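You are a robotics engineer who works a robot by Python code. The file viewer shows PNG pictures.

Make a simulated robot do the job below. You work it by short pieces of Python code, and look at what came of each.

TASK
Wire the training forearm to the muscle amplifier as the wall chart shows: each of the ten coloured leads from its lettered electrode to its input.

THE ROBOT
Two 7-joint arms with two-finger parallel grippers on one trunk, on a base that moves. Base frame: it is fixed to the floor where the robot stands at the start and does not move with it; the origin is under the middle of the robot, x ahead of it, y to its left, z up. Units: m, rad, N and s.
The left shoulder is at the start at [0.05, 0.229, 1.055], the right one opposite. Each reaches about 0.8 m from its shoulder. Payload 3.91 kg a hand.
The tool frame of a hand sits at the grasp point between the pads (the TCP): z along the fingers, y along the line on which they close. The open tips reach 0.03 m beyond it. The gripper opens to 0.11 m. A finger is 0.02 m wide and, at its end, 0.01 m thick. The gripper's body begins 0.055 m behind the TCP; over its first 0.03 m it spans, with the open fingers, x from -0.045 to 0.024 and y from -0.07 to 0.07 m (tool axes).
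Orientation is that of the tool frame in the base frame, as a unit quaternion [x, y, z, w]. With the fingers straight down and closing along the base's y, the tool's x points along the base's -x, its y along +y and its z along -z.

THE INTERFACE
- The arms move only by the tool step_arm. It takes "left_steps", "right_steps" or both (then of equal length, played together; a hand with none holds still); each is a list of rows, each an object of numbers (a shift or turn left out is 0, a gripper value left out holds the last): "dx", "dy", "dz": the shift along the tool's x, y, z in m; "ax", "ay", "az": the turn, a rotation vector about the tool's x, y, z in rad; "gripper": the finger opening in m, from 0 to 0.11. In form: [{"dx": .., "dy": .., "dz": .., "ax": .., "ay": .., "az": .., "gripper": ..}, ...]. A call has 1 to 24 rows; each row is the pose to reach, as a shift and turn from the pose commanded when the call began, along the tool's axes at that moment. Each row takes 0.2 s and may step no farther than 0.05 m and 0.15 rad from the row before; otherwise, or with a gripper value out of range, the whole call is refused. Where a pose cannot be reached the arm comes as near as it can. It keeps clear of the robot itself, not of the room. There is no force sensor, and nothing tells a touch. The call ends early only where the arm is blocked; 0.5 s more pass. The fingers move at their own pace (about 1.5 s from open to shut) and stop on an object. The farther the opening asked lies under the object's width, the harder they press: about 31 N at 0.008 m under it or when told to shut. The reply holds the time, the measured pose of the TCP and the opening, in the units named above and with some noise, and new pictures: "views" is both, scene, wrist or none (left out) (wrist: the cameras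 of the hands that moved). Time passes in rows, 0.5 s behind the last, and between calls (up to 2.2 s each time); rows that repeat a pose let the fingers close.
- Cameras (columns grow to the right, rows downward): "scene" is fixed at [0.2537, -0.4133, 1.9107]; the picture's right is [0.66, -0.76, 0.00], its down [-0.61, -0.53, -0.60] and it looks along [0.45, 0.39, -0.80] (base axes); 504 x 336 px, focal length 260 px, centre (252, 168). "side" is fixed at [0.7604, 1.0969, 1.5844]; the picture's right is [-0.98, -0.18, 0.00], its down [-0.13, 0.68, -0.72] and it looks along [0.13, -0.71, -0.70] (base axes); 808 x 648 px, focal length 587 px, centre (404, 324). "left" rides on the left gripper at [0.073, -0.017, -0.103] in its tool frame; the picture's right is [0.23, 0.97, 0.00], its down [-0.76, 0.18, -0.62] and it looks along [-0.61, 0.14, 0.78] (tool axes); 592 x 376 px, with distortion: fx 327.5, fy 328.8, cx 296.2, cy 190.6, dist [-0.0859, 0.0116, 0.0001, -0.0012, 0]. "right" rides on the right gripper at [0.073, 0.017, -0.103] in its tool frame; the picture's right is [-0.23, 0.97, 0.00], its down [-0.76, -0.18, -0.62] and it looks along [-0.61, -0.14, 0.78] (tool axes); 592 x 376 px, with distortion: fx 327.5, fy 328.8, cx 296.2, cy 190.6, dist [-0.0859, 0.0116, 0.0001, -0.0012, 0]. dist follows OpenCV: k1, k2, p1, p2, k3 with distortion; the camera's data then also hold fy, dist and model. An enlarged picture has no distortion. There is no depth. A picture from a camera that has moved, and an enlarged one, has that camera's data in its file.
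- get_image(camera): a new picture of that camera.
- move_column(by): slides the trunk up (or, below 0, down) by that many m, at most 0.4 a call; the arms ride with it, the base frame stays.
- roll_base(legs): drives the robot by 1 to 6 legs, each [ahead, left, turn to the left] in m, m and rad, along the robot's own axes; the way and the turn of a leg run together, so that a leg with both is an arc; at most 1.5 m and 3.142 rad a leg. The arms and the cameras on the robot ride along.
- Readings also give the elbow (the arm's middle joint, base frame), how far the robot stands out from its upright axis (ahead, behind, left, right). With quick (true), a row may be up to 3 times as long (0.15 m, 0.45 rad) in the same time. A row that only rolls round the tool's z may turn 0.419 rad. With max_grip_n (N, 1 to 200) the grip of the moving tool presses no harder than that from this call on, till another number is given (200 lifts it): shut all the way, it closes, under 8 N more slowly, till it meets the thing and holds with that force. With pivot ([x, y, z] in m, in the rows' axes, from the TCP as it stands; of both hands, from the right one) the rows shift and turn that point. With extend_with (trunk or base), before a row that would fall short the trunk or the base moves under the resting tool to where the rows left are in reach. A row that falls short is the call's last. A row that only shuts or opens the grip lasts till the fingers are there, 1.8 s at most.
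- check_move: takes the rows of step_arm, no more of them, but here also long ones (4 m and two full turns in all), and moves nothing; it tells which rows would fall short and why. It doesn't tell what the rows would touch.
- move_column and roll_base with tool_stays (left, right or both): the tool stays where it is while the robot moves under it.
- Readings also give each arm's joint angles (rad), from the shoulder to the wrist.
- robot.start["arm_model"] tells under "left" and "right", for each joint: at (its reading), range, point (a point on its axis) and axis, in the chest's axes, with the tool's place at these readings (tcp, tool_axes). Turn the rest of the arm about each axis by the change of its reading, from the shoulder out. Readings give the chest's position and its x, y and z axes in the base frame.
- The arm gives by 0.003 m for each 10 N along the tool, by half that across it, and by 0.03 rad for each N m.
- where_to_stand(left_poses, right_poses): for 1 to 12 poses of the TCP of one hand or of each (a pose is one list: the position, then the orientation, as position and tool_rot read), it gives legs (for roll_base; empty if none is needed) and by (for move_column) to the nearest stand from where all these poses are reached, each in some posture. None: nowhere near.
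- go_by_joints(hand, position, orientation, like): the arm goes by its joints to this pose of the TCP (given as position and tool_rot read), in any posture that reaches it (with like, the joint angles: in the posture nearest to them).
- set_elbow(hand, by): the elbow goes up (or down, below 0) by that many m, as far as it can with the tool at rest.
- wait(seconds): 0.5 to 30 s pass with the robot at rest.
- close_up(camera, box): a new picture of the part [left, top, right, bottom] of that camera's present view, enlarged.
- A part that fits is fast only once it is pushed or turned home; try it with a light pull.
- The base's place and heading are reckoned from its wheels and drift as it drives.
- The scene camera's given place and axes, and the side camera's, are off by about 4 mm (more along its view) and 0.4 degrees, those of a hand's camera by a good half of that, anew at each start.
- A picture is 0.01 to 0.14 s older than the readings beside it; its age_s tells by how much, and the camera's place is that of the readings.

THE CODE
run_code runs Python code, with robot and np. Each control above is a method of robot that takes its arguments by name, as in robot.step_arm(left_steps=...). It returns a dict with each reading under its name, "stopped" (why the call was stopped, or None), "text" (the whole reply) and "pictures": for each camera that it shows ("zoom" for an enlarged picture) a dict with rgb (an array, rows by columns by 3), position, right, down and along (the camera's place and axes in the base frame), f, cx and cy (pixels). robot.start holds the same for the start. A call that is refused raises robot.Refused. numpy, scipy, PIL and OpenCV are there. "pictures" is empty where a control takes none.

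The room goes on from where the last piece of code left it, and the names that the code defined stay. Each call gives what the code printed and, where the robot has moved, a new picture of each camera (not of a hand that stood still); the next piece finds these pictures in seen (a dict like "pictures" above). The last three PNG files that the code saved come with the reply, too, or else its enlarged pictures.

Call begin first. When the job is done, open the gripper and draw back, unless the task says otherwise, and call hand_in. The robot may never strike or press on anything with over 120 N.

Request:
begin()

```text
The code runs in /workdir/runs/start0.
time_s: 0.0
left_position: [0.4332, 0.3507, 1.0268]
left_tool_rot: [0.0, 1.0, 0.0, 0.0]
left_width: 0.1101
left_joint angles: [1.744, 1.1, -1.271, 1.695, 1.717, -2.011, 0.639]
left_elbow: [0.2047, 0.4973, 1.088]
right_position: [0.3438, -0.081, 0.9473]
right_tool_rot: [0.001, 1.0, 0.0, 0.0]
right_width: 0.1101
right_joint angles: [1.375, 0.466, -1.075, 2.1, 1.621, -2.009, 1.6]
right_elbow: [0.3303, -0.3515, 1.0088]
trunk travel left (down, up): [-0.275, 0.228]
robot x, y, heading: [0.0006, -0.0018, 0.002]
stands out: [0.481, 0.295, 0.563, 0.42]
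chest position: [0.0007, 0.0006, 1.0544]
chest axes: [[1.0, 0.0, 0.0], [0.0, 1.0, 0.0], [0.0, 0.0, 1.0]]
at 0 s; pictures: scene, right, left, side
```

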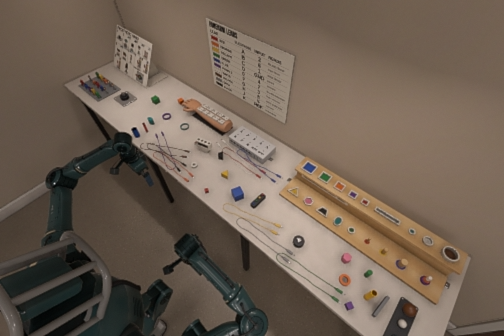

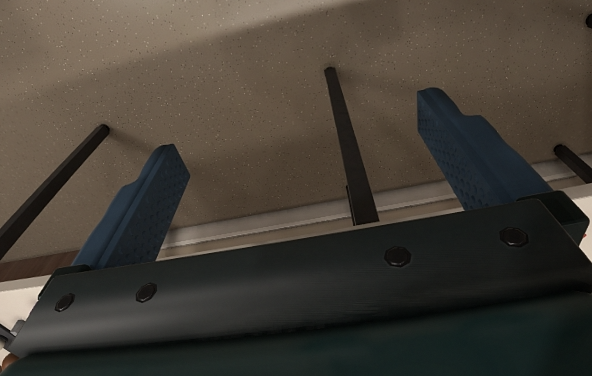

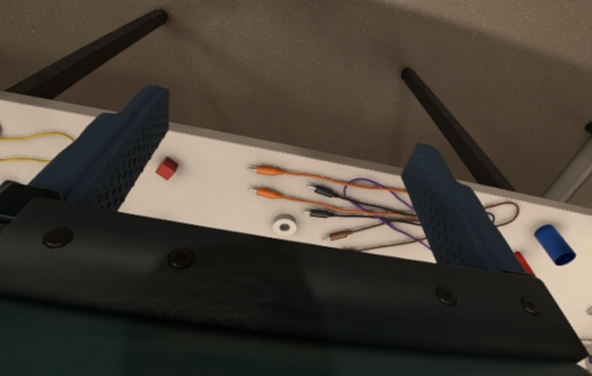

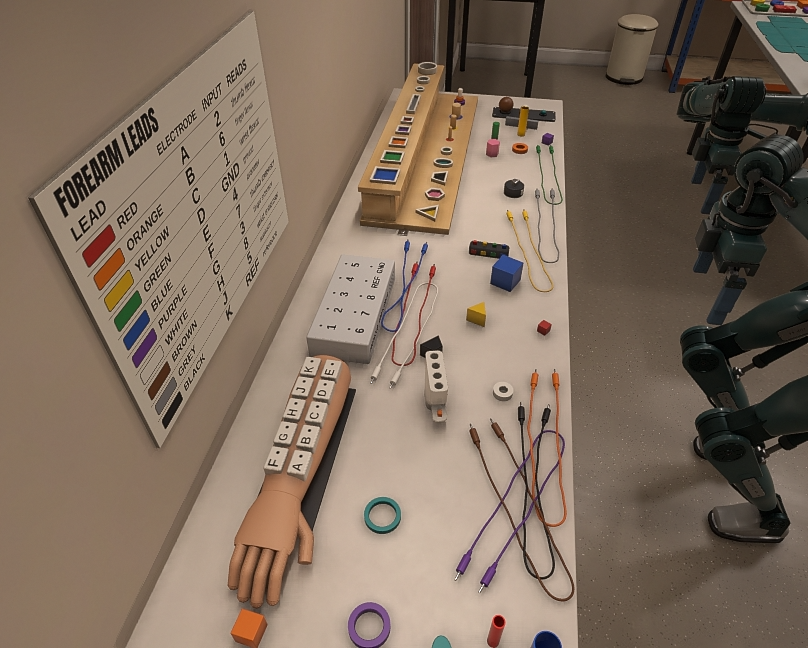

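```python
print(robot.start.keys())
print(robot.start['arm_model'])
for k,v in robot.start['pictures'].items():
    print(k,{a:b for a,b in v.items() if a!='rgb'})
from PIL import Image
r=robot.close_up(camera='side',box=[20,0,310,460])
Image.fromarray(r['pictures']['zoom']['rgb']).save('a.png')
print({a:b for a,b in r['pictures']['zoom'].items() if a!='rgb'},r['pictures']['zoom']['rgb'].shape)
r=robot.close_up(camera='scene',box=[195,10,305,130])
Image.fromarray(r['pictures']['zoom']['rgb']).save('b.png')
r=robot.close_up(camera='side',box=[240,230,460,490])
Image.fromarray(r['pictures']['zoom']['rgb']).save('c.png')
print(r['text'])
```

```text
dict_keys(['stopped', 'text', 'time_s', 'left_position', 'left_tool_rot', 'left_width', 'left_joint angles', 'left_elbow', 'right_position', 'right_tool_rot', 'right_width', 'right_joint angles', 'right_elbow', 'trunk travel left (down, up)', 'robot x, y, heading', 'stands out', 'chest position', 'chest axes', 'pictures', 'arm_model'])
{'left': {'at': [1.74393, 1.10043, -1.27043, 1.69454, 1.71688, -2.0101, 0.63914], 'range': [[-1.15192, 2.96706], [-0.40143, 2.56563], [-2.56563, 2.56563], [0.03491, 2.51327], [-2.86234, 2.86234], [-2.00713, 2.00713], [-3.00197, 3.00197]], 'point': [[0.05, 0.1646, 0.0], [0.05, 0.229, 0.0], [0.0915, 0.3119, 0.0073], [0.2042, 0.4967, 0.033], [0.2847, 0.4615, 0.0764], [0.433, 0.3514, 0.1632], [0.4329, 0.3514, 0.1082]], 'axis': [[0.0, -1.0, 0.0], [-0.1723, 0.0, 0.985], [-0.4465, -0.8914, -0.0781], [0.4244, -0.1341, -0.8955], [-0.7266, 0.5396, -0.4252], [-0.5963, -0.8028, 0.0002], [0.0001, 0.0001, 1.0]], 'slides': [False, False, False, False, False, False, False], 'tcp': [0.4329, 0.3514, -0.0268], 'tool_axes': [[-1.0, -0.0003, 0.0001], [-0.0003, 1.0, -0.0001], [-0.0001, -0.0001, -1.0]]}, 'right': {'at':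 [1.3748, 0.4653, -1.07425, 2.09911, 1.62211, -2.00957, 1.60117], 'range': [[-1.15192, 2.96706], [-0.40143, 2.56563], [-2.56563, 2.56563], [0.03491, 2.51327], [-2.86234, 2.86234], [-2.00713, 2.00713], [-3.00197, 3.00197]], 'point': [[0.05, -0.1646, 0.0], [0.05, -0.229, 0.0], [0.1315, -0.2707, -0.0162], [0.3313, -0.3524, -0.0462], [0.3487, -0.2654, -0.0044], [0.3431, -0.0808, 0.0822], [0.3431, -0.0808, 0.0272]], 'axis': [[0.0, -1.0, 0.0], [-0.1948, 0.0, -0.9808], [0.8766, -0.4487, -0.1741], [-0.0384, -0.4257, 0.9041], [-0.0275, 0.9048, 0.4249], [0.9995, 0.0304, 0.0], [0.0, 0.0001, -1.0]], 'slides': [False, False, False, False, False, False, False], 'tcp': [0.3431, -0.0807, -0.1078], 'tool_axes': [[-1.0, 0.0001, 0.0], [0.0001, 1.0, 0.0001], [0.0, 0.0001, -1.0]]}}
scene {'position': array([ 0.2537, -0.4133,  1.9107]), 'right': array([ 0.6554, -0.7552,  0.    ]), 'down': array([-0.6058, -0.5257, -0.5972]), 'along': array([ 0.451 ,  0.3914, -0.8021]), 'f': 260.4, 'cx': 252.0, 'cy': 168.0, 'age_s': 0.084}
right {'position': array([ 0.2697, -0.063 ,  1.0494]), 'right': array([0.2273, 0.9738, 0.0013]), 'down': array([ 0.7621, -0.1787,  0.6223]), 'along': array([ 0.6063, -0.1404, -0.7828]), 'f': 327.5, 'cx': 296.2, 'cy': 190.6, 'fy': 328.8, 'dist': array([-0.0859,  0.0116,  0.0001, -0.0012,  0.    ]), 'model': 'radial', 'age_s': 0.047}
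left {'position': array([0.3614, 0.3349, 1.1327]), 'right': array([-0.2276,  0.9738, -0.0018]), 'down': array([0.7608, 0.1789, 0.6238]), 'along': array([ 0.6077,  0.1407, -0.7816]), 'f': 327.5, 'cx': 296.2, 'cy': 190.6, 'fy': 328.8, 'dist': array([-0.0859,  0.0116,  0.0001, -0.0012,  0.    ]), 'model': 'radial', 'age_s': 0.021}
side {'position': array([0.7604, 1.0969, 1.5844]), 'right': array([-0.9828, -0.1848,  0.    ]), 'down': array([-0.1287,  0.6841, -0.7179]), 'along': array([ 0.1327, -0.7056, -0.6961]), 'f': 587.2, 'cx': 404.0, 'cy': 324.0, 'age_s': 0.084}
{'position': array([0.7604, 1.0969, 1.5844]), 'right': array([-0.9828, -0.1848,  0.    ]), 'down': array([-0.1287,  0.6841, -0.7179]), 'along': array([ 0.1327, -0.7056, -0.6961]), 'f': 827.1, 'cx': 569.1, 'cy': 456.4, 'age_s': 0.084} (648, 808, 3)
2.49 times; it has an f, cx and cy of its own
at 0 s; pictures: a.png, b.png, c.png
```

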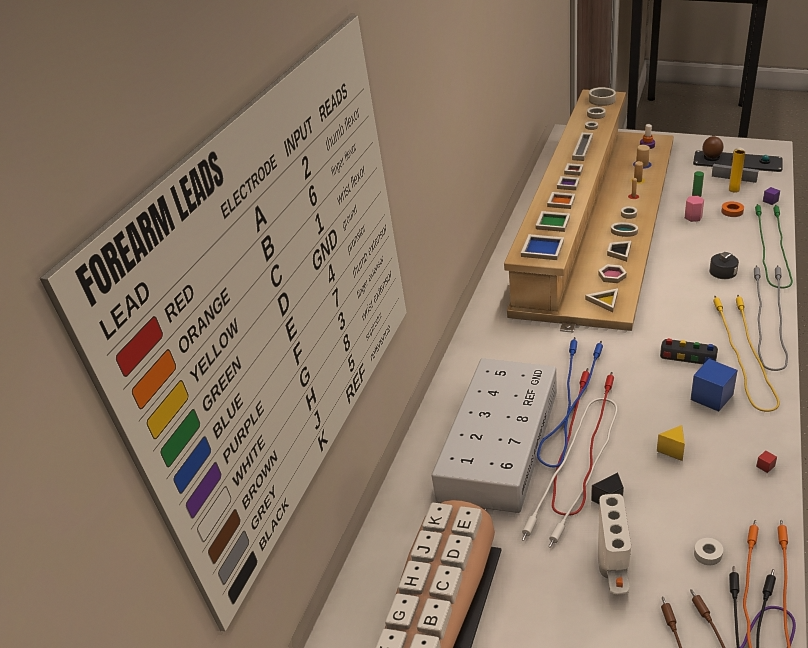

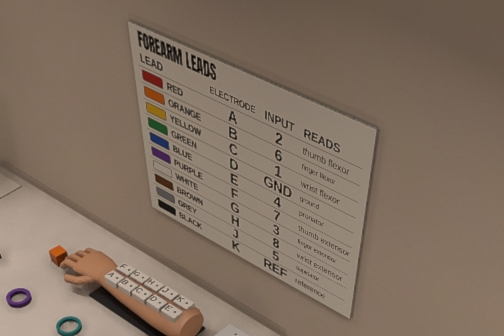

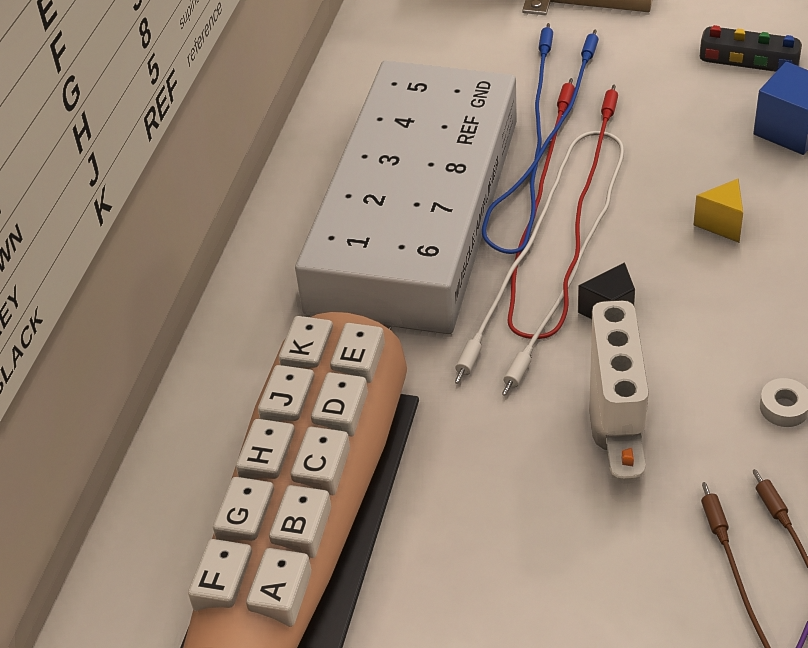

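```python
def zoom(cam,box,name):
    r=robot.close_up(camera=cam,box=box)
    p=r['pictures']['zoom']
    Image.fromarray(p['rgb']).save(name)
    return p
z1=zoom('side',[440,360,600,620],'a.png')
z2=zoom('side',[355,340,420,400],'b.png')
z3=zoom('scene',[120,80,300,220],'c.png')
```

```text
at 0 s; pictures: a.png, b.png, c.png
```

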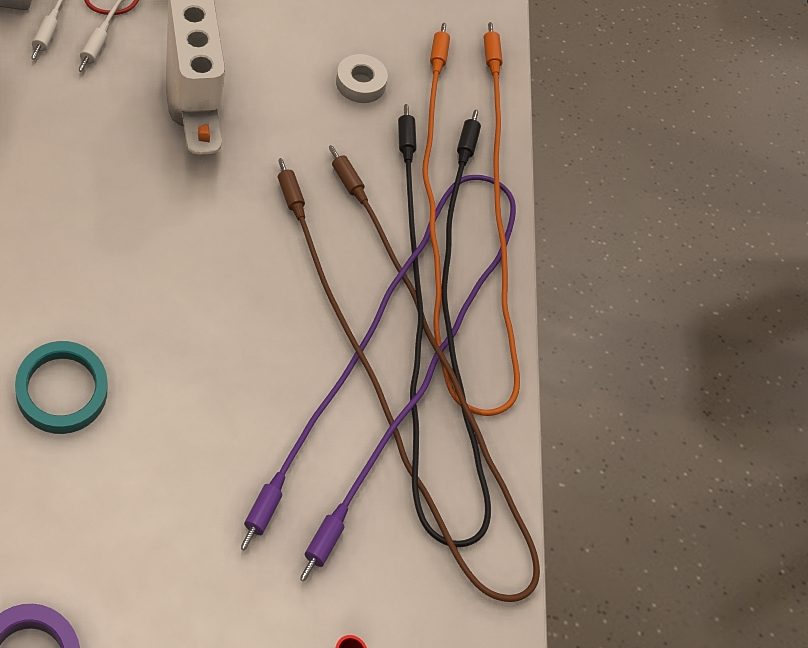

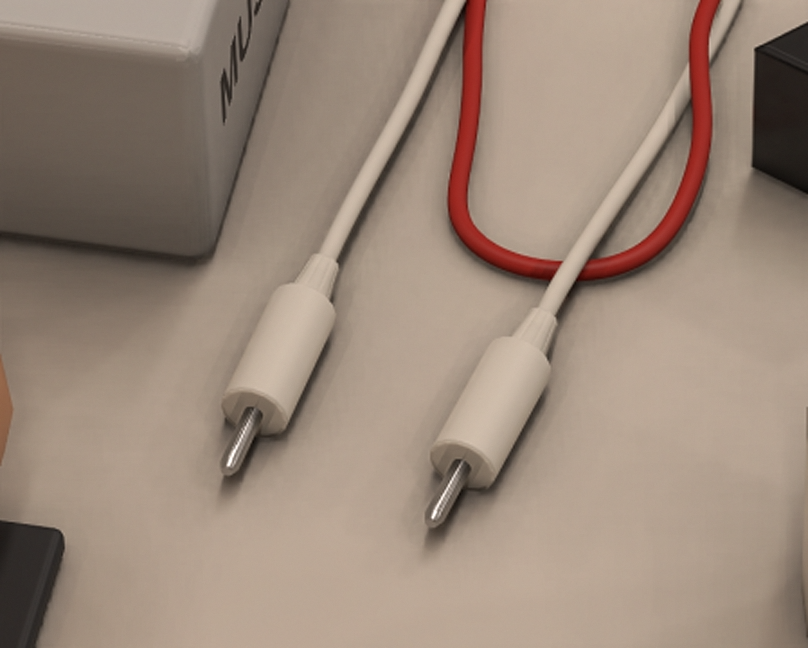

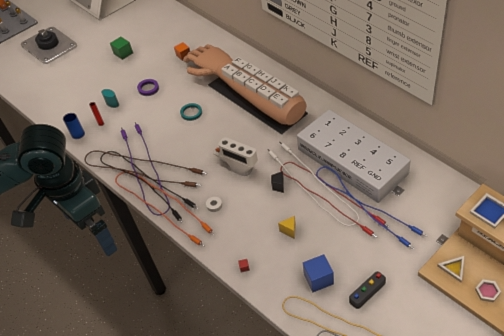

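```python
z4=zoom('side',[470,120,590,310],'a.png')
z5=zoom('side',[245,345,375,490],'b.png')
z6=zoom('scene',[200,180,380,320],'c.png')
```

```text
at 0 s; pictures: a.png, b.png, c.png
```

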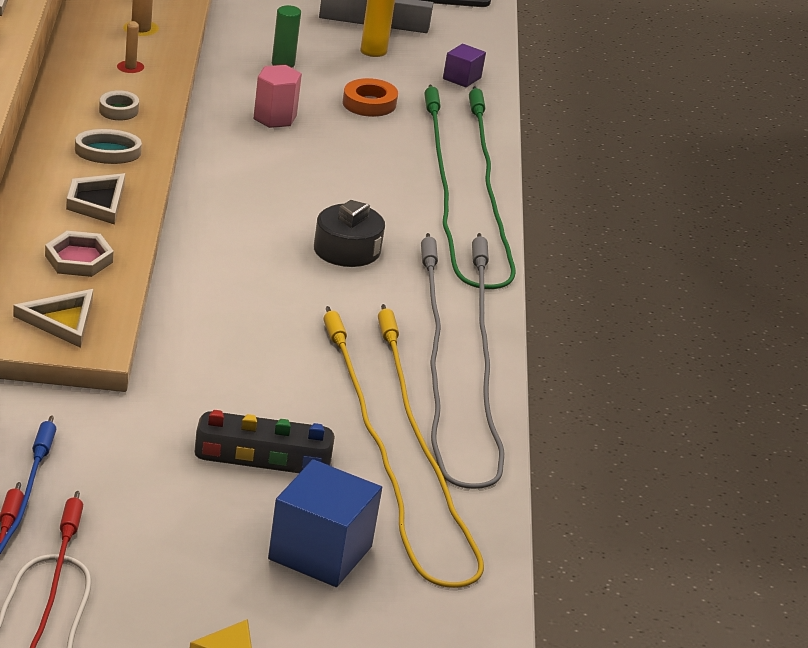

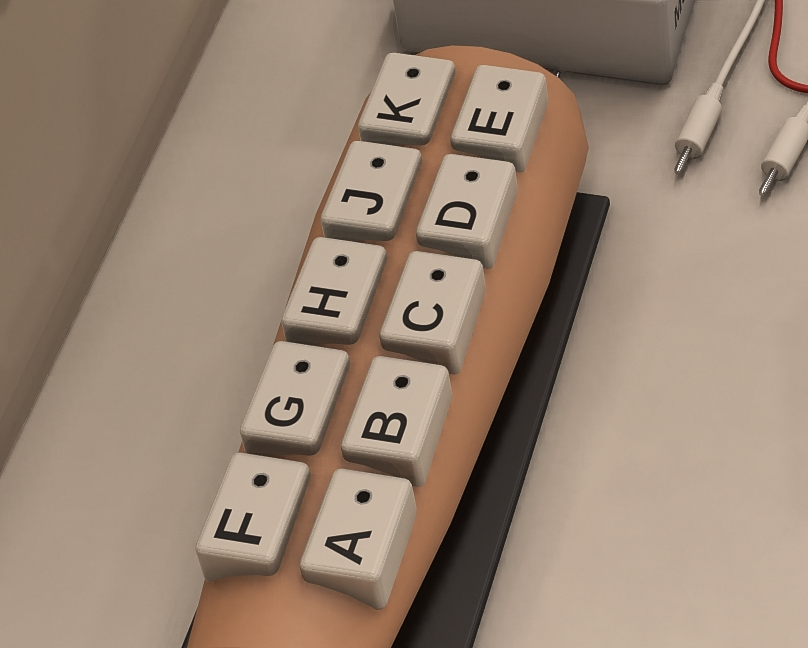

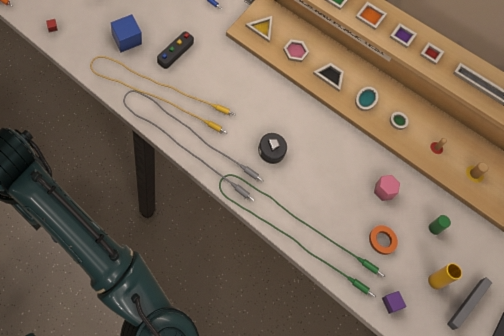

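```python
import cv2
from scipy.spatial.transform import Rotation as Rot
np.set_printoptions(precision=4,suppress=True,linewidth=160)
def camR(p):
    M=np.array([p['right'],p['down'],p['along']],float).T
    U,S,Vt=np.linalg.svd(M); return U@Vt
def ray(p,u,v):
    if p.get('dist') is not None:
        K=np.array([[p['f'],0,p['cx']],[0,p.get('fy',p['f']),p['cy']],[0,0,1]])
        x,y=cv2.undistortPoints(np.array([[[u,v]]],float),K,np.array(p['dist'],float))[0,0]
    else:
        x,y=(u-p['cx'])/p['f'],(v-p['cy'])/p.get('fy',p['f'])
    d=camR(p)@np.array([x,y,1.]); return np.array(p['position'],float),d/np.linalg.norm(d)
def tri(obs):
    A=np.zeros((3,3));b=np.zeros(3);rs=[]
    for p,u,v in obs:
        o,d=ray(p,u,v);M=np.eye(3)-np.outer(d,d);A+=M;b+=M@o;rs.append((o,M))
    X=np.linalg.solve(A,b)
    return X,[round(float(np.linalg.norm(M@(X-o))),4) for o,M in rs]
def onz(p,u,v,z):
    o,d=ray(p,u,v);return o+d*(z-o[2])/d[2]
def proj(p,X):
    c=camR(p).T@(np.array(X,float)-p['position'])
    if p.get('dist') is not None:
        K=np.array([[p['f'],0,p['cx']],[0,p.get('fy',p['f']),p['cy']],[0,0,1]])
        return cv2.projectPoints(c[None],np.zeros(3),np.zeros(3),K,np.array(p['dist'],float))[0][0,0]
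    return np.array([p['cx']+p['f']*c[0]/c[2],p['cy']+p.get('fy',p['f'])*c[1]/c[2]])
za=zoom('scene',[175,90,280,170],'a.png')
zb=zoom('side',[300,240,420,370],'b.png')
zc=zoom('scene',[132,125,207,190],'c.png')
print('orange plug',tri([(z1,493,45),(z3,196,240)]), tri([(z1,441,45),(z3,206,229)]))
print('purple',tri([(z1,265,505),(z3,138,128)]), tri([(z1,327,538),(z3,124,133)]))
print('green',tri([(z4,432,100),(z6,370,267)]), tri([(z4,477,101),(z6,360,287)]))
```

```text
orange plug (array([0.6143, 0.3552, 0.7642]), [0.0032, 0.0032]) (array([0.6503, 0.3618, 0.763 ]), [0.0046, 0.0046])
purple (array([0.7413, 0.728 , 0.7664]), [0.0024, 0.0024]) (array([0.7062, 0.74  , 0.767 ]), [0.0014, 0.0014])
green (array([ 0.6654, -0.5314,  0.7569]), [0.0034, 0.0034]) (array([ 0.6272, -0.5344,  0.7579]), [0.0039, 0.0039])
at 0 s; pictures: a.png, b.png, c.png
```

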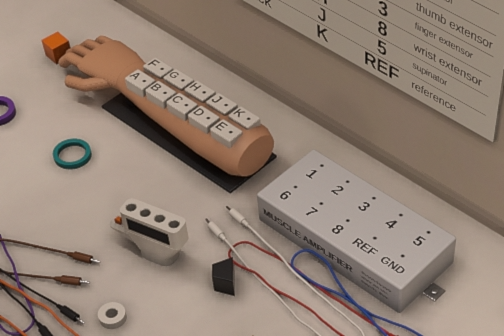

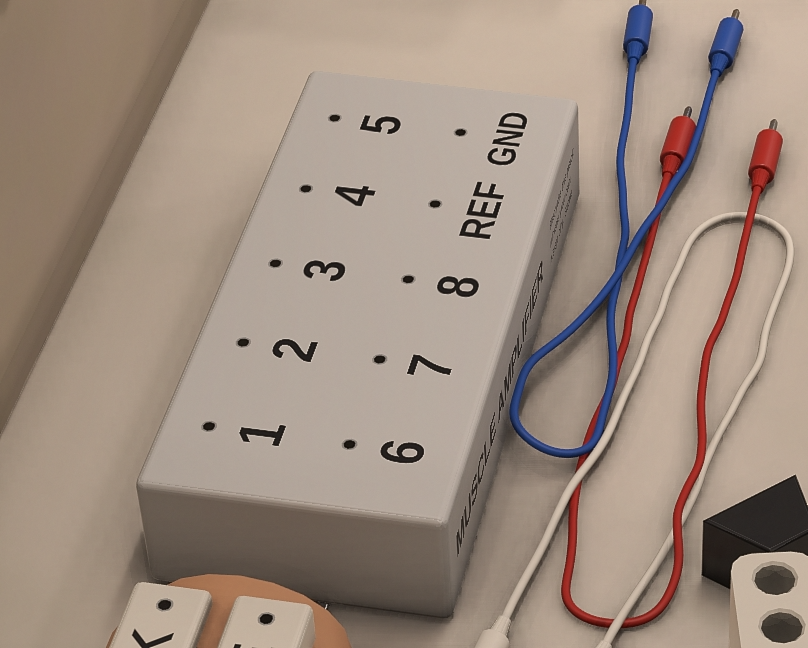

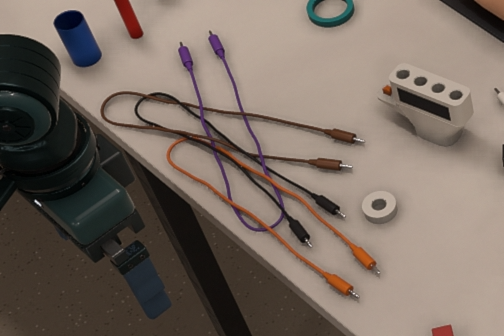

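```python
S_side={'1':(zb,208,426),'2':(zb,243,342),'3':(zb,275,263),'4':(zb,306,188),'5':(zb,334,118),'6':(zb,349,444),'7':(zb,379,359),'8':(zb,408,279),'REF':(zb,435,204),'GND':(zb,460,132),
'A':(z5,363,496),'B':(z5,401,382),'C':(z5,437,275),'D':(z5,471,176),'E':(z5,503,85),'F':(z5,260,481),'G':(z5,302,367),'H':(z5,341,261),'J':(z5,377,162),'K':(z5,412,73)}
S_sc={'1':(321,165),'2':(347,181),'3':(374,197),'4':(401,213),'5':(429,231),'6':(295,186),'7':(321,202),'8':(347,219),'REF':(375,237),'GND':(403,255),
'A':(144,81),'B':(165,93),'C':(187,106),'D':(209,119),'E':(232,132),'F':(161,69),'G':(182,81),'H':(203,93),'J':(226,105),'K':(248,118)}
S0={}
for k in S_side:
    X,e=tri([S_side[k],(za,*S_sc[k])]);S0[k]=X;print(k,X,e)
sd=robot.start['pictures']['side'];sc=robot.start['pictures']['scene']
for uv in [(578,640),(568,300),(563,100),(130,640),(390,90)]:print(onz(sd,*uv,0.755))
for n,uv in dict(ring=(382,515),pring=(369,625),white=(436,400),tape=(503,392),redc=(544,328),ytri=(477,318),blue=(506,282),remote=(488,250),blk=(431,348),puck=(514,190),tray=(450,232),redtube=(497,640),bluetube=(546,645)).items():print(n,onz(sd,*uv,0.765))
for n,(p,u,v) in dict(w1=(z2,280,355),w2=(z2,490,410),b1=(zb,638,30),b2=(zb,727,40),r1=(zb,678,140),r2=(zb,765,155),y1=(z4,335,325),y2=(z4,388,323),g1=(z4,429,250),g2=(z4,480,250),br1=(z1,290,190),br2=(z1,347,175),k1=(z1,407,132),k2=(z1,469,137)).items():print(n,onz(p,u,v,0.762))
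def plen(p,pts,z=0.758):
    P=np.array([onz(p,u,v,z) for u,v in pts]);return np.linalg.norm(np.diff(P,axis=0),axis=1).sum()
print('orange',plen(z1,[(441,25),(436,75),(427,170),(436,230),(437,330),(450,390),(470,410),(495,412),(516,385),(505,290),(497,190),(495,75),(491,25)]))
print('purple',plen(z1,[(243,548),(280,478),(315,415),(365,345),(390,290),(430,230),(455,185),(480,178),(510,195),(508,245),(470,295),(435,365),(400,415),(345,505),(303,580)]))
print('brown',plen(z1,[(282,160),(301,218),(330,305),(370,375),(400,450),(440,520),(480,585),(510,598),(535,580),(520,520),(480,435),(440,350),(400,270),(366,202),(332,147)]))
print('black',plen(z1,[(406,105),(408,160),(418,300),(413,420),(418,500),(440,540),(470,540),(488,510),(470,420),(446,300),(450,210),(463,163),(476,112)]))
print('green',plen(z4,[(431,86),(436,125),(447,200),(455,265),(475,285),(500,285),(513,268),(490,200),(485,140),(475,87)]))
print('yellow',plen(z4,[(328,307),(345,352),(385,455),(402,520),(425,575),(455,584),(480,570),(455,510),(420,430),(395,350),(383,305)]))
print('grey',plen(z4,[(428,235),(431,275),(438,330),(435,430),(445,475),(470,485),(498,475),(497,440),(485,370),(482,275),(479,235)]))
zw=zoom('side',[350,225,460,400],'a.png')
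print(np.linalg.norm(onz(z2,228,473,.762)-onz(z2,250,413,.762)),np.linalg.norm(onz(z2,255,410,.762)-onz(z2,305,305,.762)),np.linalg.norm(onz(z2,222,402,.762)-onz(z2,288,425,.762)))
```

```text
1 [1.0594 0.3472 0.8108] [0.0022, 0.0022]
2 [1.0597 0.299  0.8106] [0.0019, 0.0019]
3 [1.0607 0.2509 0.8104] [0.0014, 0.0014]
4 [1.061  0.2034 0.811 ] [0.001, 0.001]
5 [1.0616 0.1549 0.8098] [0.0012, 0.0012]
6 [1.0048 0.3468 0.8111] [0.0019, 0.0019]
7 [1.0054 0.2991 0.8113] [0.0016, 0.0016]
8 [1.0053 0.2516 0.8112] [0.0017, 0.0017]
REF [1.0061 0.2027 0.81  ] [0.0015, 0.0015]
GND [1.0065 0.1545 0.8097] [0.0016, 0.0016]
A [0.9998 0.6439 0.8348] [0.0022, 0.0022]
B [1.0004 0.599  0.8372] [0.0022, 0.0022]
C [1.001  0.5533 0.8386] [0.0022, 0.0022]
D [1.0014 0.5084 0.8405] [0.0022, 0.0022]
E [1.0022 0.4636 0.8419] [0.0016, 0.0016]
F [1.0351 0.6448 0.8348] [0.0026, 0.0026]
G [1.0354 0.5996 0.8371] [0.0027, 0.0027]
H [1.0354 0.5549 0.8399] [0.0029, 0.0029]
J [1.0368 0.5095 0.8421] [0.0022, 0.0022]
K [1.0369 0.4656 0.8433] [0.002, 0.002]
[0.5859 0.7964 0.755 ]
[0.5906 0.1202 0.755 ]
[ 0.5947 -0.9     0.755 ]
[1.1604 0.9044 0.755 ]
[ 1.1799 -0.873   0.755 ]
ring [0.8729 0.6772 0.765 ]
pring [0.8569 0.8321 0.765 ]
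white [0.8253 0.4457 0.765 ]
tape [0.71   0.4055 0.765 ]
redc [0.6406 0.2261 0.765 ]
ytri [0.7745 0.2219 0.765 ]
blue [0.7238 0.0972 0.765 ]
remote [ 0.7716 -0.0101  0.765 ]
blk [0.8533 0.3219 0.765 ]
puck [ 0.7264 -0.2829  0.765 ]
tray [ 0.8669 -0.0645  0.765 ]
redtube [0.6906 0.8193 0.765 ]
bluetube [0.6284 0.8137 0.765 ]
w1 [0.9441 0.4007 0.762 ]
w2 [0.9062 0.4062 0.762 ]
b1 [0.9587 0.0054 0.762 ]
b2 [0.9165 0.0053 0.762 ]
r1 [0.9262 0.0827 0.762 ]
r2 [0.8863 0.086  0.762 ]
y1 [ 0.7304 -0.1669  0.762 ]
y2 [ 0.6926 -0.1767  0.762 ]
g1 [ 0.6656 -0.2829  0.762 ]
g2 [ 0.6272 -0.2901  0.762 ]
br1 [0.751  0.5078 0.762 ]
br2 [0.7141 0.4884 0.762 ]
k1 [0.6756 0.4442 0.762 ]
k2 [0.633  0.4405 0.762 ]
orange 0.6467661978426197
purple 0.6388811176683147
brown 0.6401990054034263
black 0.6439863743727833
green 0.65222756617359
yellow 0.6503012457274204
grey 0.6521611261390721
0.013650532407033709 0.02505041335235841 0.012515410148405091
at 0 s; pictures: a.png
```

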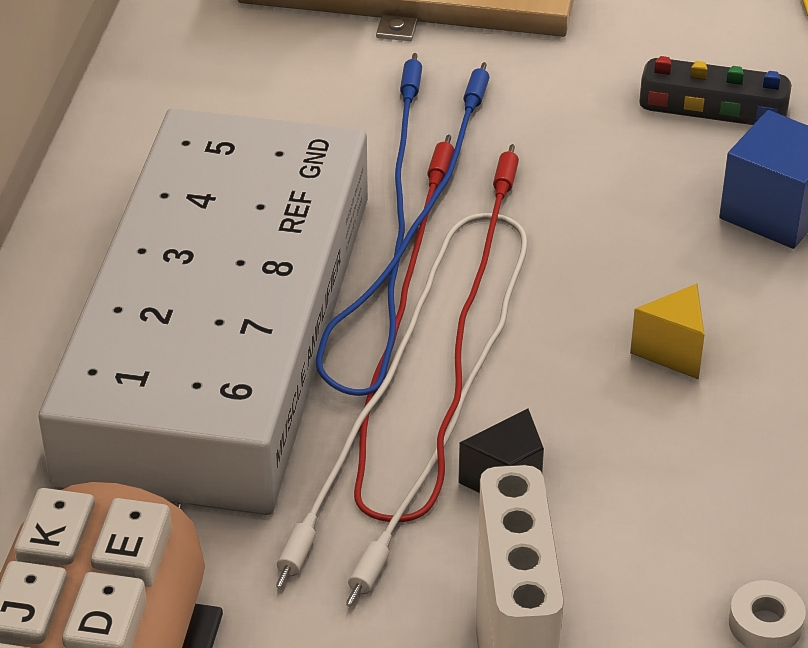

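```python
import time
AM=robot.start['arm_model']
def fk_chest(h,q,full=False):
    m=AM[h];R=np.eye(3);t=np.zeros(3);pts=[];axs=[]
    for i in range(7):
        a=np.array(m['axis'][i]);a=a/np.linalg.norm(a);p=np.array(m['point'][i])
        pts.append(R@p+t);axs.append(R@a)
        Ri=Rot.from_rotvec(a*(q[i]-m['at'][i])).as_matrix()
        t=R@(p-Ri@p)+t;R=R@Ri
    P=R@np.array(m['tcp'])+t;Rt=R@np.array(m['tool_axes']).T
    return (P,Rt,np.array(pts),np.array(axs)) if full else (P,Rt)
for h in('left','right'):
    P,Rt,pts,axs=fk_chest(h,AM[h]['at'],True);print(np.linalg.norm(pts[3]-pts[1]),np.linalg.norm(pts[5]-pts[3]),np.linalg.norm(P-pts[5]))
for uv in [(712,520),(785,540),(695,445)]:print('foot',onz(sd,*uv,0.02))
for uv in [(172,201),(246,269),(108,140)]:print('leg',onz(sc,*uv,0.0))
zoom('side',[640,40,808,340],'a.png')
zoom('side',[490,410,585,570],'b.png')
zoom('left',[60,60,260,240],'c.png');
```

```text
0.3106926616449123 0.30068849329497127 0.19000002631578766
0.31063111563396223 0.3006532221679987 0.19000002631578766
foot [0.0486 0.137  0.02  ]
foot [-0.1395  0.162   0.02  ]
foot [ 0.0545 -0.1193  0.02  ]
leg [0.63   0.7988 0.    ]
leg [ 0.6251 -0.0345  0.    ]
leg [0.6517 1.8281 0.    ]
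at 0 s; pictures: a.png, b.png, c.png
```

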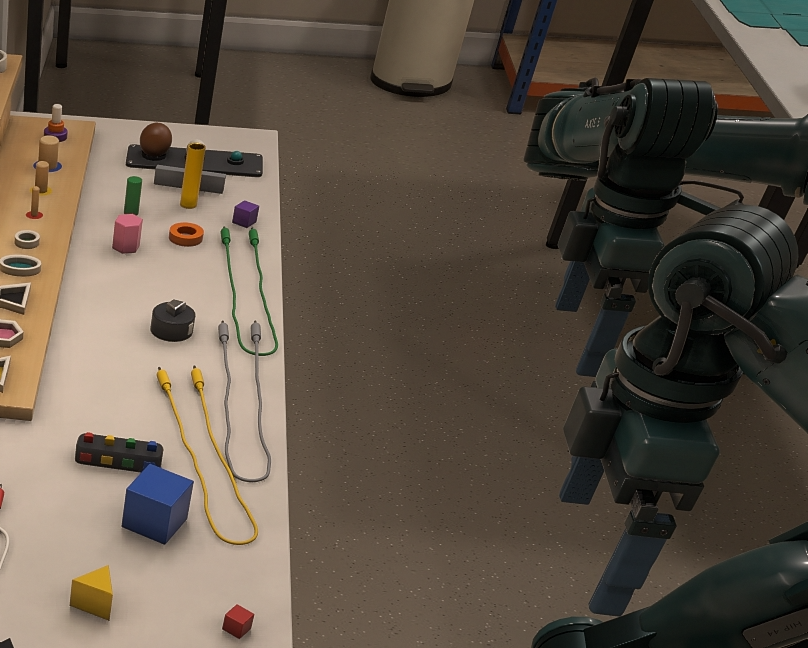

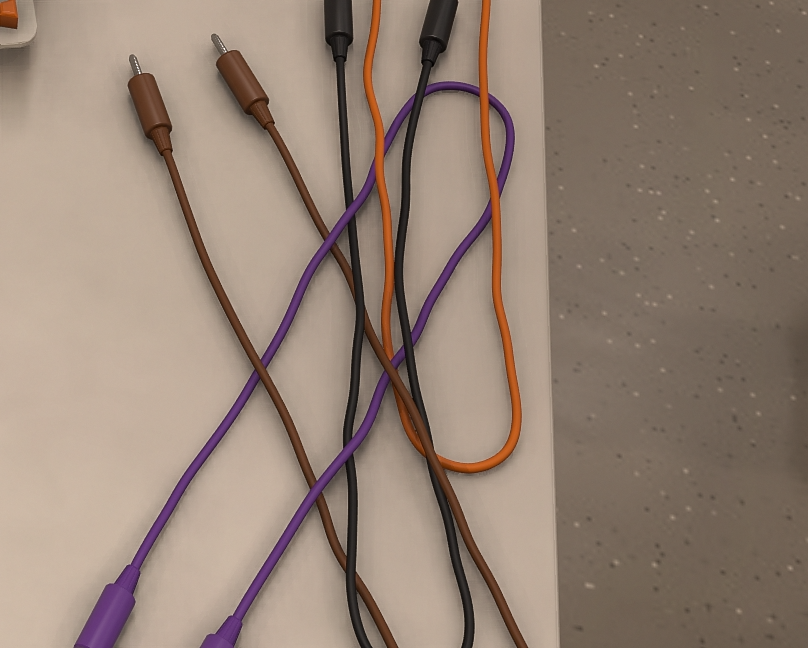

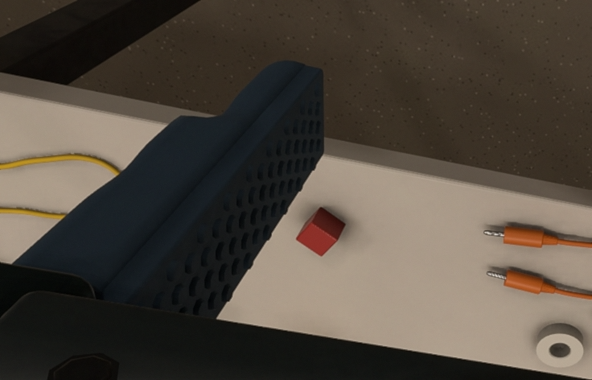

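```python
r=robot.move_column(by=0.08);print(r['text'])
r=robot.roll_base(legs=[[0.0,0.4,0],[0.2,0,0]]);print(r['text'])
```

```text
time_s: 1.7
left_position: [0.4331, 0.3514, 1.1066]
left_tool_rot: [-0.001, 1.0, 0.0, 0.0]
left_width: 0.1101
left_joint angles: [1.733, 1.101, -1.262, 1.696, 1.712, -2.009, 0.639]
left_elbow: [0.2049, 0.4991, 1.1675]
right_position: [0.3431, -0.0805, 1.0252]
right_tool_rot: [0.001, 1.0, 0.0, -0.001]
right_width: 0.1101
right_joint angles: [1.368, 0.466, -1.073, 2.101, 1.616, -2.009, 1.599]
right_elbow: [0.3306, -0.3523, 1.0893]
trunk travel left (down, up): [-0.355, 0.148]
robot x, y, heading: [0.0006, -0.0018, 0.002]
stands out: [0.481, 0.295, 0.563, 0.42]
chest position: [-0.0001, -0.0001, 1.1361]
chest axes: [[1.0, 0.0, -0.0002], [0.0, 1.0, 0.0], [0.0002, 0.0, 1.0]]
time_s: 7.2
left_position: [0.6349, 0.7509, 1.1068]
left_tool_rot: [0.003, 1.0, 0.0, 0.0]
left_width: 0.1101
left_joint angles: [1.735, 1.1, -1.262, 1.695, 1.712, -2.011, 0.639]
left_elbow: [0.4037, 0.9008, 1.17]
right_position: [0.5415, 0.3208, 1.0283]
right_tool_rot: [0.003, 1.0, 0.0, 0.0]
right_width: 0.1101
right_joint angles: [1.37, 0.464, -1.073, 2.1, 1.618, -2.011, 1.6]
right_elbow: [0.528, 0.0486, 1.0885]
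trunk travel left (down, up): [-0.356, 0.147]
robot x, y, heading: [0.1979, 0.402, -0.009]
stands out: [0.481, 0.295, 0.563, 0.42]
chest position: [0.1995, 0.4033, 1.1355]
chest axes: [[1.0, -0.0054, -0.0002], [0.0054, 1.0, 0.0], [0.0002, 0.0, 1.0]]
at 7 s; pictures: scene, right, left, side
```

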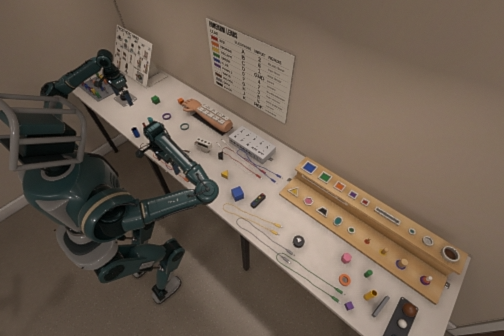

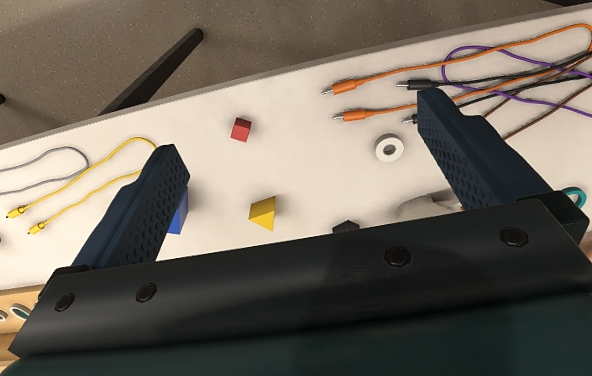

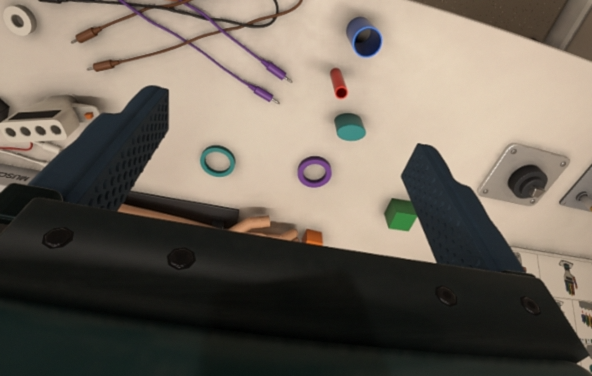

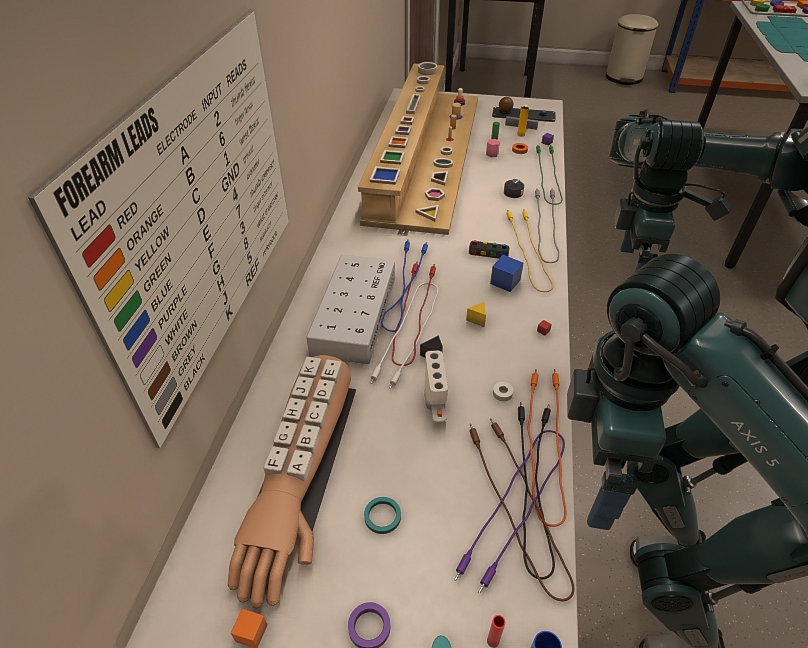

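```python
from scipy.optimize import least_squares
from scipy.spatial.transform import Slerp
print('knee',tri([(seen['scene'],178,250),(seen['side'],640,455)]))
ST={}
def upd(r):
    for k,v in r.items():
        if k not in('pictures','text'): ST[k]=v
    return r
upd(r)
CMD={}
def sync(h=None,n=1):
    for hh in ([h] if h else ['left','right']):
        CMD[hh]=(np.array(ST[hh+'_position'],float),Rot.from_quat(ST[hh+'_tool_rot']).as_matrix())
sync()
def chest(): return np.array(ST['chest position'],float),np.array(ST['chest axes'],float).T
def fk(h,q,ch=None):
    c,C=ch or chest();P,R,pts,ax=fk_chest(h,q,True);return C@P+c,C@R,pts@C.T+c
def ik(h,P,R,q0=None,ch=None,w=1e-3):
    rg=np.array(AM[h]['range']);lo=rg[:,0]+0.03;hi=rg[:,1]-0.03
    q0=np.clip(np.array(ST[h+'_joint angles'] if q0 is None else q0,float),lo+1e-3,hi-1e-3)
    def f(q):
        p,r,_=fk(h,q,ch);return np.r_[p-P,0.3*Rot.from_matrix(r@R.T).as_rotvec(),w*(q-q0)]
    s=least_squares(f,q0,bounds=(lo,hi),max_nfev=80)
    return s.x,np.linalg.norm(s.fun[:6])
def ik_all(h,P,R,ch=None,n=12,seed=0):
    rg=np.array(AM[h]['range']);g=np.random.default_rng(seed);out=[]
    for i in range(n):
        q0=None if i==0 else g.uniform(rg[:,0],rg[:,1])
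        q,e=ik(h,P,R,q0,ch)
        if e<1e-3: out.append((q,np.minimum(q-rg[:,0],rg[:,1]-q).min(),fk(h,q,ch)[2][3]))
    return out
def toolR(yaw,tilt):
    "fingers lean by tilt (deg) from straight down toward heading yaw (deg); camera on the lower/rear side"
    R0=np.array([[-1,0,0],[0,1,0],[0,0,-1.]])
    return Rot.from_euler('z',yaw,degrees=True).as_matrix()@Rot.from_euler('y',-tilt,degrees=True).as_matrix()@R0
def pickR(yaw,tilt):
    "same, camera on the upper/front side"
    return toolR(yaw,tilt)@np.diag([-1,-1,1.])
print(toolR(0,40),pickR(-90,50))
ch=(np.array([0.35,0.4,1.10]),np.eye(3))
t=time.time()
for h,P,R in [('left',[1.015,0.6,0.89],toolR(0,40)),('right',[1.04,0.2,0.86],toolR(0,40)),('left',[0.93,0.10,0.78],pickR(-90,50)),('right',[0.93,0.02,0.78],pickR(-90,50)),('right',[0.94,0.38,0.78],pickR(90,50)),('left',[0.91,0.38,0.78],pickR(90,50))]:
    print(h,P)
    for q,m,e in ik_all(h,np.array(P),R,ch,8):print('  ',q.round(2),round(m,2),e.round(2))
print(time.time()-t)
```

```text
knee (array([0.3655, 0.2475, 0.4246]), [0.0008, 0.0008])
[[-0.766   0.      0.6428]
 [ 0.      1.      0.    ]
 [-0.6428  0.     -0.766 ]] [[ 0.     -1.      0.    ]
 [-0.6428 -0.     -0.766 ]
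 [ 0.766   0.     -0.6428]]
left [1.015, 0.6, 0.89]
   [ 1.36  0.61 -1.43  1.37  0.87 -1.06  0.9 ] 0.95 [0.66 0.79 1.05]
   [ 1.98  0.36 -2.54  1.37  1.37 -0.49  1.28] 0.03 [0.68 0.73 1.2 ]
   [ 1.21  0.58 -1.19  1.37 -2.38  1.16 -2.34] 0.48 [0.66 0.78 1.01]
right [1.04, 0.2, 0.86]
   [ 1.3   0.52 -1.41  1.19  0.86 -0.98  0.82] 0.93 [0.67 0.03 1.03]
   [ 1.86  0.3  -2.54  1.19  1.46 -0.44  1.18] 0.03 [0.69 0.09 1.17]
   [ 1.19  0.5  -1.21  1.19 -2.39  1.05 -2.4 ] 0.47 [0.66 0.04 1.  ]
left [0.93, 0.1, 0.78]
right [0.93, 0.02, 0.78]
   [ 1.39  0.42 -1.99  0.91  1.   -1.58 -0.9 ] 0.43 [0.68 0.06 1.04]
   [ 0.84  0.25 -0.54  0.91  2.83  1.78  1.7 ] 0.03 [0.64 0.1  0.91]
   [ 1.05  0.43 -1.18  0.91 -2.83  1.78  1.98] 0.03 [0.65 0.06 0.96]
   [ 0.98 -0.37  1.    0.91 -1.8  -1.2  -1.76] 0.03 [0.65 0.27 0.94]
right [0.94, 0.38, 0.78]
   [ 0.98  0.2  -0.91  0.79  1.66 -1.2   1.79] 0.6 [0.66 0.13 0.94]
   [ 1.53 -0.36  2.48  0.79 -1.41 -1.31  0.95] 0.04 [0.69 0.27 1.07]
   [ 0.84 -0.01 -0.27  0.79 -2.09  1.45 -1.41] 0.39 [0.64 0.18 0.91]
   [ 0.84 -0.02 -0.25  0.79 -2.11  1.46 -1.41] 0.38 [0.64 0.18 0.91]
   [ 1.    0.21 -0.95  0.79 -1.44  1.18 -1.35] 0.61 [0.66 0.12 0.94]
left [0.91, 0.38, 0.78]
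8.970907926559448
at 7 s; pictures: none, as the robot has not moved
```

```python
def meas(h): return np.array(ST[h+'_position'],float),Rot.from_quat(ST[h+'_tool_rot']).as_matrix()
def err(h):
    P,R=meas(h);return (P-CMD[h][0])*1000,Rot.from_matrix(R@CMD[h][1].T).as_rotvec()*1000
def path_poses(start,wps,ds,da):
    out=[];P0,R0=start
    for P1,R1 in wps:
        P1=np.array(P1,float);R1=R0 if R1 is None else R1
        rv=Rot.from_matrix(R0.T@R1).as_rotvec()
        n=max(1,int(np.ceil(max(np.linalg.norm(P1-P0)/ds,np.linalg.norm(rv)/da)-1e-9)))
        for i in range(1,n+1): out.append((P0+(P1-P0)*i/n,R0@Rot.from_rotvec(rv*i/n).as_matrix()))
        P0,R0=P1,R1
    return out
def rows_of(start,poses):
    P0,R0=start;rows=[]
    for P,R in poses:
        d=R0.T@(P-P0);a=Rot.from_matrix(R0.T@R).as_rotvec()
        rows.append(dict(dx=float(d[0]),dy=float(d[1]),dz=float(d[2]),ax=float(a[0]),ay=float(a[1]),az=float(a[2])))
    return rows
class Stop(Exception):pass
def play(PS,grip=None,views=None,quiet=False,**kw):
    n=max(len(v) for v in PS.values());r=None
    for h in PS: PS[h]=PS[h]+[PS[h][-1]]*(n-len(PS[h]))
    for i in range(0,n,24):
        a=dict(kw)
        for h in PS:
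            rows=rows_of(CMD[h],PS[h][i:i+24])
            if grip and h in grip:
                for x in rows:x['gripper']=float(grip[h])
            a[h+'_steps']=rows
        if views and i+24>=n:a['views']=views
        r=upd(robot.step_arm(**a))
        for h in PS:CMD[h]=PS[h][i:i+24][-1]
        bad=r['stopped'] or any(np.linalg.norm(err(h)[0])>8 for h in PS)
        if bad:
            print('STOPPED',r['text']);[sync(h) for h in PS];raise Stop(str(r['stopped']))
    if not quiet:
        for h in PS:print(h,CMD[h][0].round(4),'err mm/mrad',*[e.round(1) for e in err(h)],'w',ST[h+'_width'],'q',np.round(ST[h+'_joint angles'],2))
    return r
def mv(left=None,right=None,ds=0.03,da=0.12,grip=None,views=None,quiet=False,**kw):
    W={h:(w if isinstance(w,list) else [w]) for h,w in (('left',left),('right',right)) if w is not None}
    PS={h:path_poses(CMD[h],w,ds,da) for h,w in W.items()}
    if len(PS)==2 and all(len(w)==1 for w in W.values()):
        n=max(len(v) for v in PS.values())
        for h in PS:
            P0,R0=CMD[h];P1,R1=PS[h][-1];rv=Rot.from_matrix(R0.T@R1).as_rotvec()
            PS[h]=[(P0+(P1-P0)*i/n,R0@Rot.from_rotvec(rv*i/n).as_matrix()) for i in range(1,n+1)]
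    return play(PS,grip,views,quiet,**kw)
def rel(h,d,**kw): return mv(**{h:(CMD[h][0]+np.array(d,float),None)},**kw)
def grip(h,w,**kw): return play({h:[CMD[h]]},grip={h:w},**kw)
mv(left=([0.70,0.62,1.06],toolR(0,40)),right=([0.70,0.2,1.06],toolR(0,40)),grip={'left':0.03,'right':0.03})
print(ST['chest position'],ST['stands out'])
```

```text
left [0.7  0.62 1.06] err mm/mrad [0.4 1.2 1. ] [-2.6  0.2  1.2] w 0.0301 q [ 1.65  1.   -1.39  2.11  1.11 -1.45  1.12]
right [0.7  0.2  1.06] err mm/mrad [ 0.   0.2 -1.5] [-2.6  0.2  1.2] w 0.0307 q [ 1.57  0.92 -1.32  2.09  1.06 -1.5   1.13]
[0.1997, 0.4037, 1.1295] [0.53, 0.295, 0.542, 0.528]
at 9 s; pictures: scene, right, left, side
```

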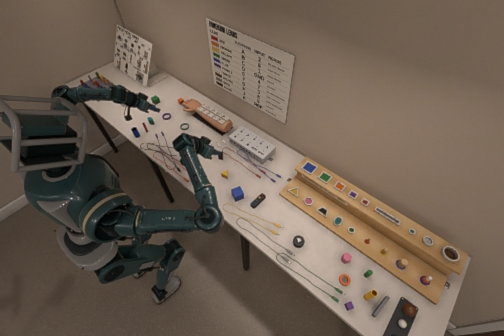

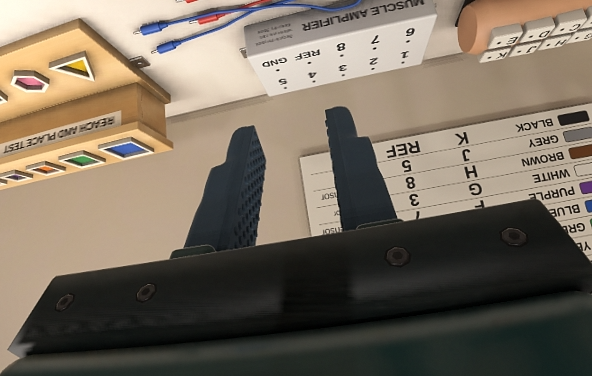

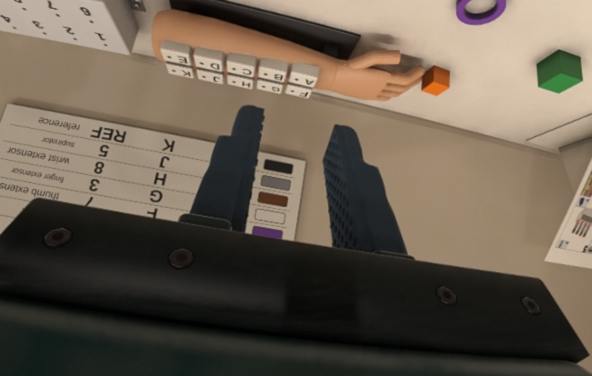

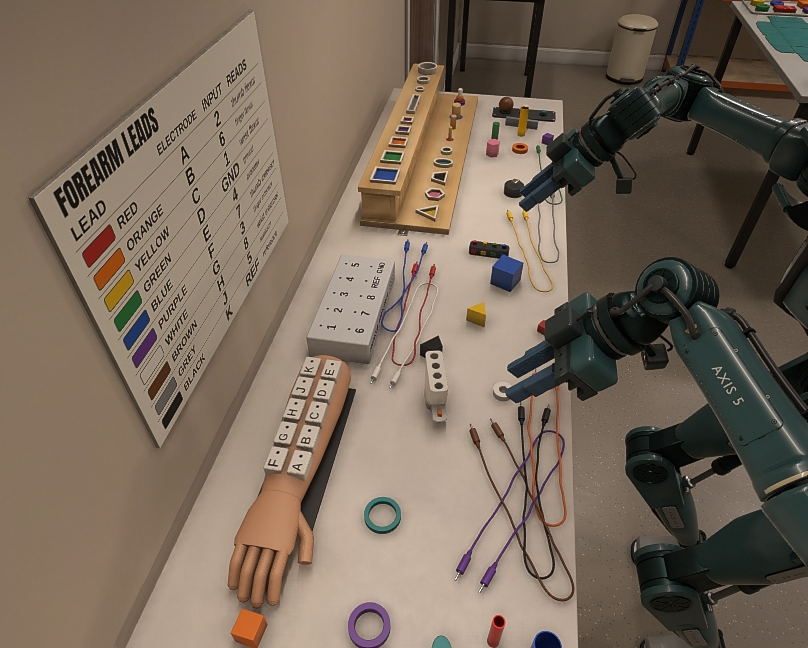

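```python
def base(legs,**kw):
    r=upd(robot.roll_base(legs=legs,**kw))
    if r['stopped']:print('BASE STOPPED',r['text'])
    resync();print('base',ST['robot x, y, heading'],ST['chest position']);return r
def resync(n=4):
    A={h:[] for h in CMD}
    for i in range(n):
        upd(robot.wait(seconds=0.5))
        for h in A:A[h].append(meas(h))
    for h in A:CMD[h]=(np.mean([a[0] for a in A[h]],0),Rot.from_matrix([a[1] for a in A[h]]).mean().as_matrix())
    return A
base([[0.15,0,0]])
A=resync(10)
for h in A:print(h,np.std([a[0] for a in A[h]],0)*1000,np.std([Rot.from_matrix(a[1]@CMD[h][1].T).as_rotvec() for a in A[h]],0)*1000)
mv(left=([0.80,0.50,1.0],toolR(0,40)),right=([0.80,0.33,1.05],toolR(80,30)),grip={'left':0.012,'right':0.11})
r=robot.get_image(camera='right');print(r['text'],r.keys())
```

```text
base [0.3501, 0.4028, -0.007] [0.3495, 0.4014, 1.1304]
left [0. 0. 0.] [0. 0. 0.]
right [0. 0. 0.] [0. 0. 0.]
left [0.8 0.5 1. ] err mm/mrad [-0.4  1.6  0.7] [-0.7  2.1  1.9] w 0.0118 q [ 1.54  0.65 -1.49  2.23  0.88 -1.62  1.54]
right [0.8  0.33 1.05] err mm/mrad [-1.2 -0.4  0. ] [ 2.1 -0.7  1.3] w 0.1102 q [ 1.5   0.71 -1.22  1.86  1.74 -1.37 -0.25]
taken dict_keys(['stopped', 'text', 'taken', 'pictures'])
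at 21 s; pictures: scene, right, left, side
```

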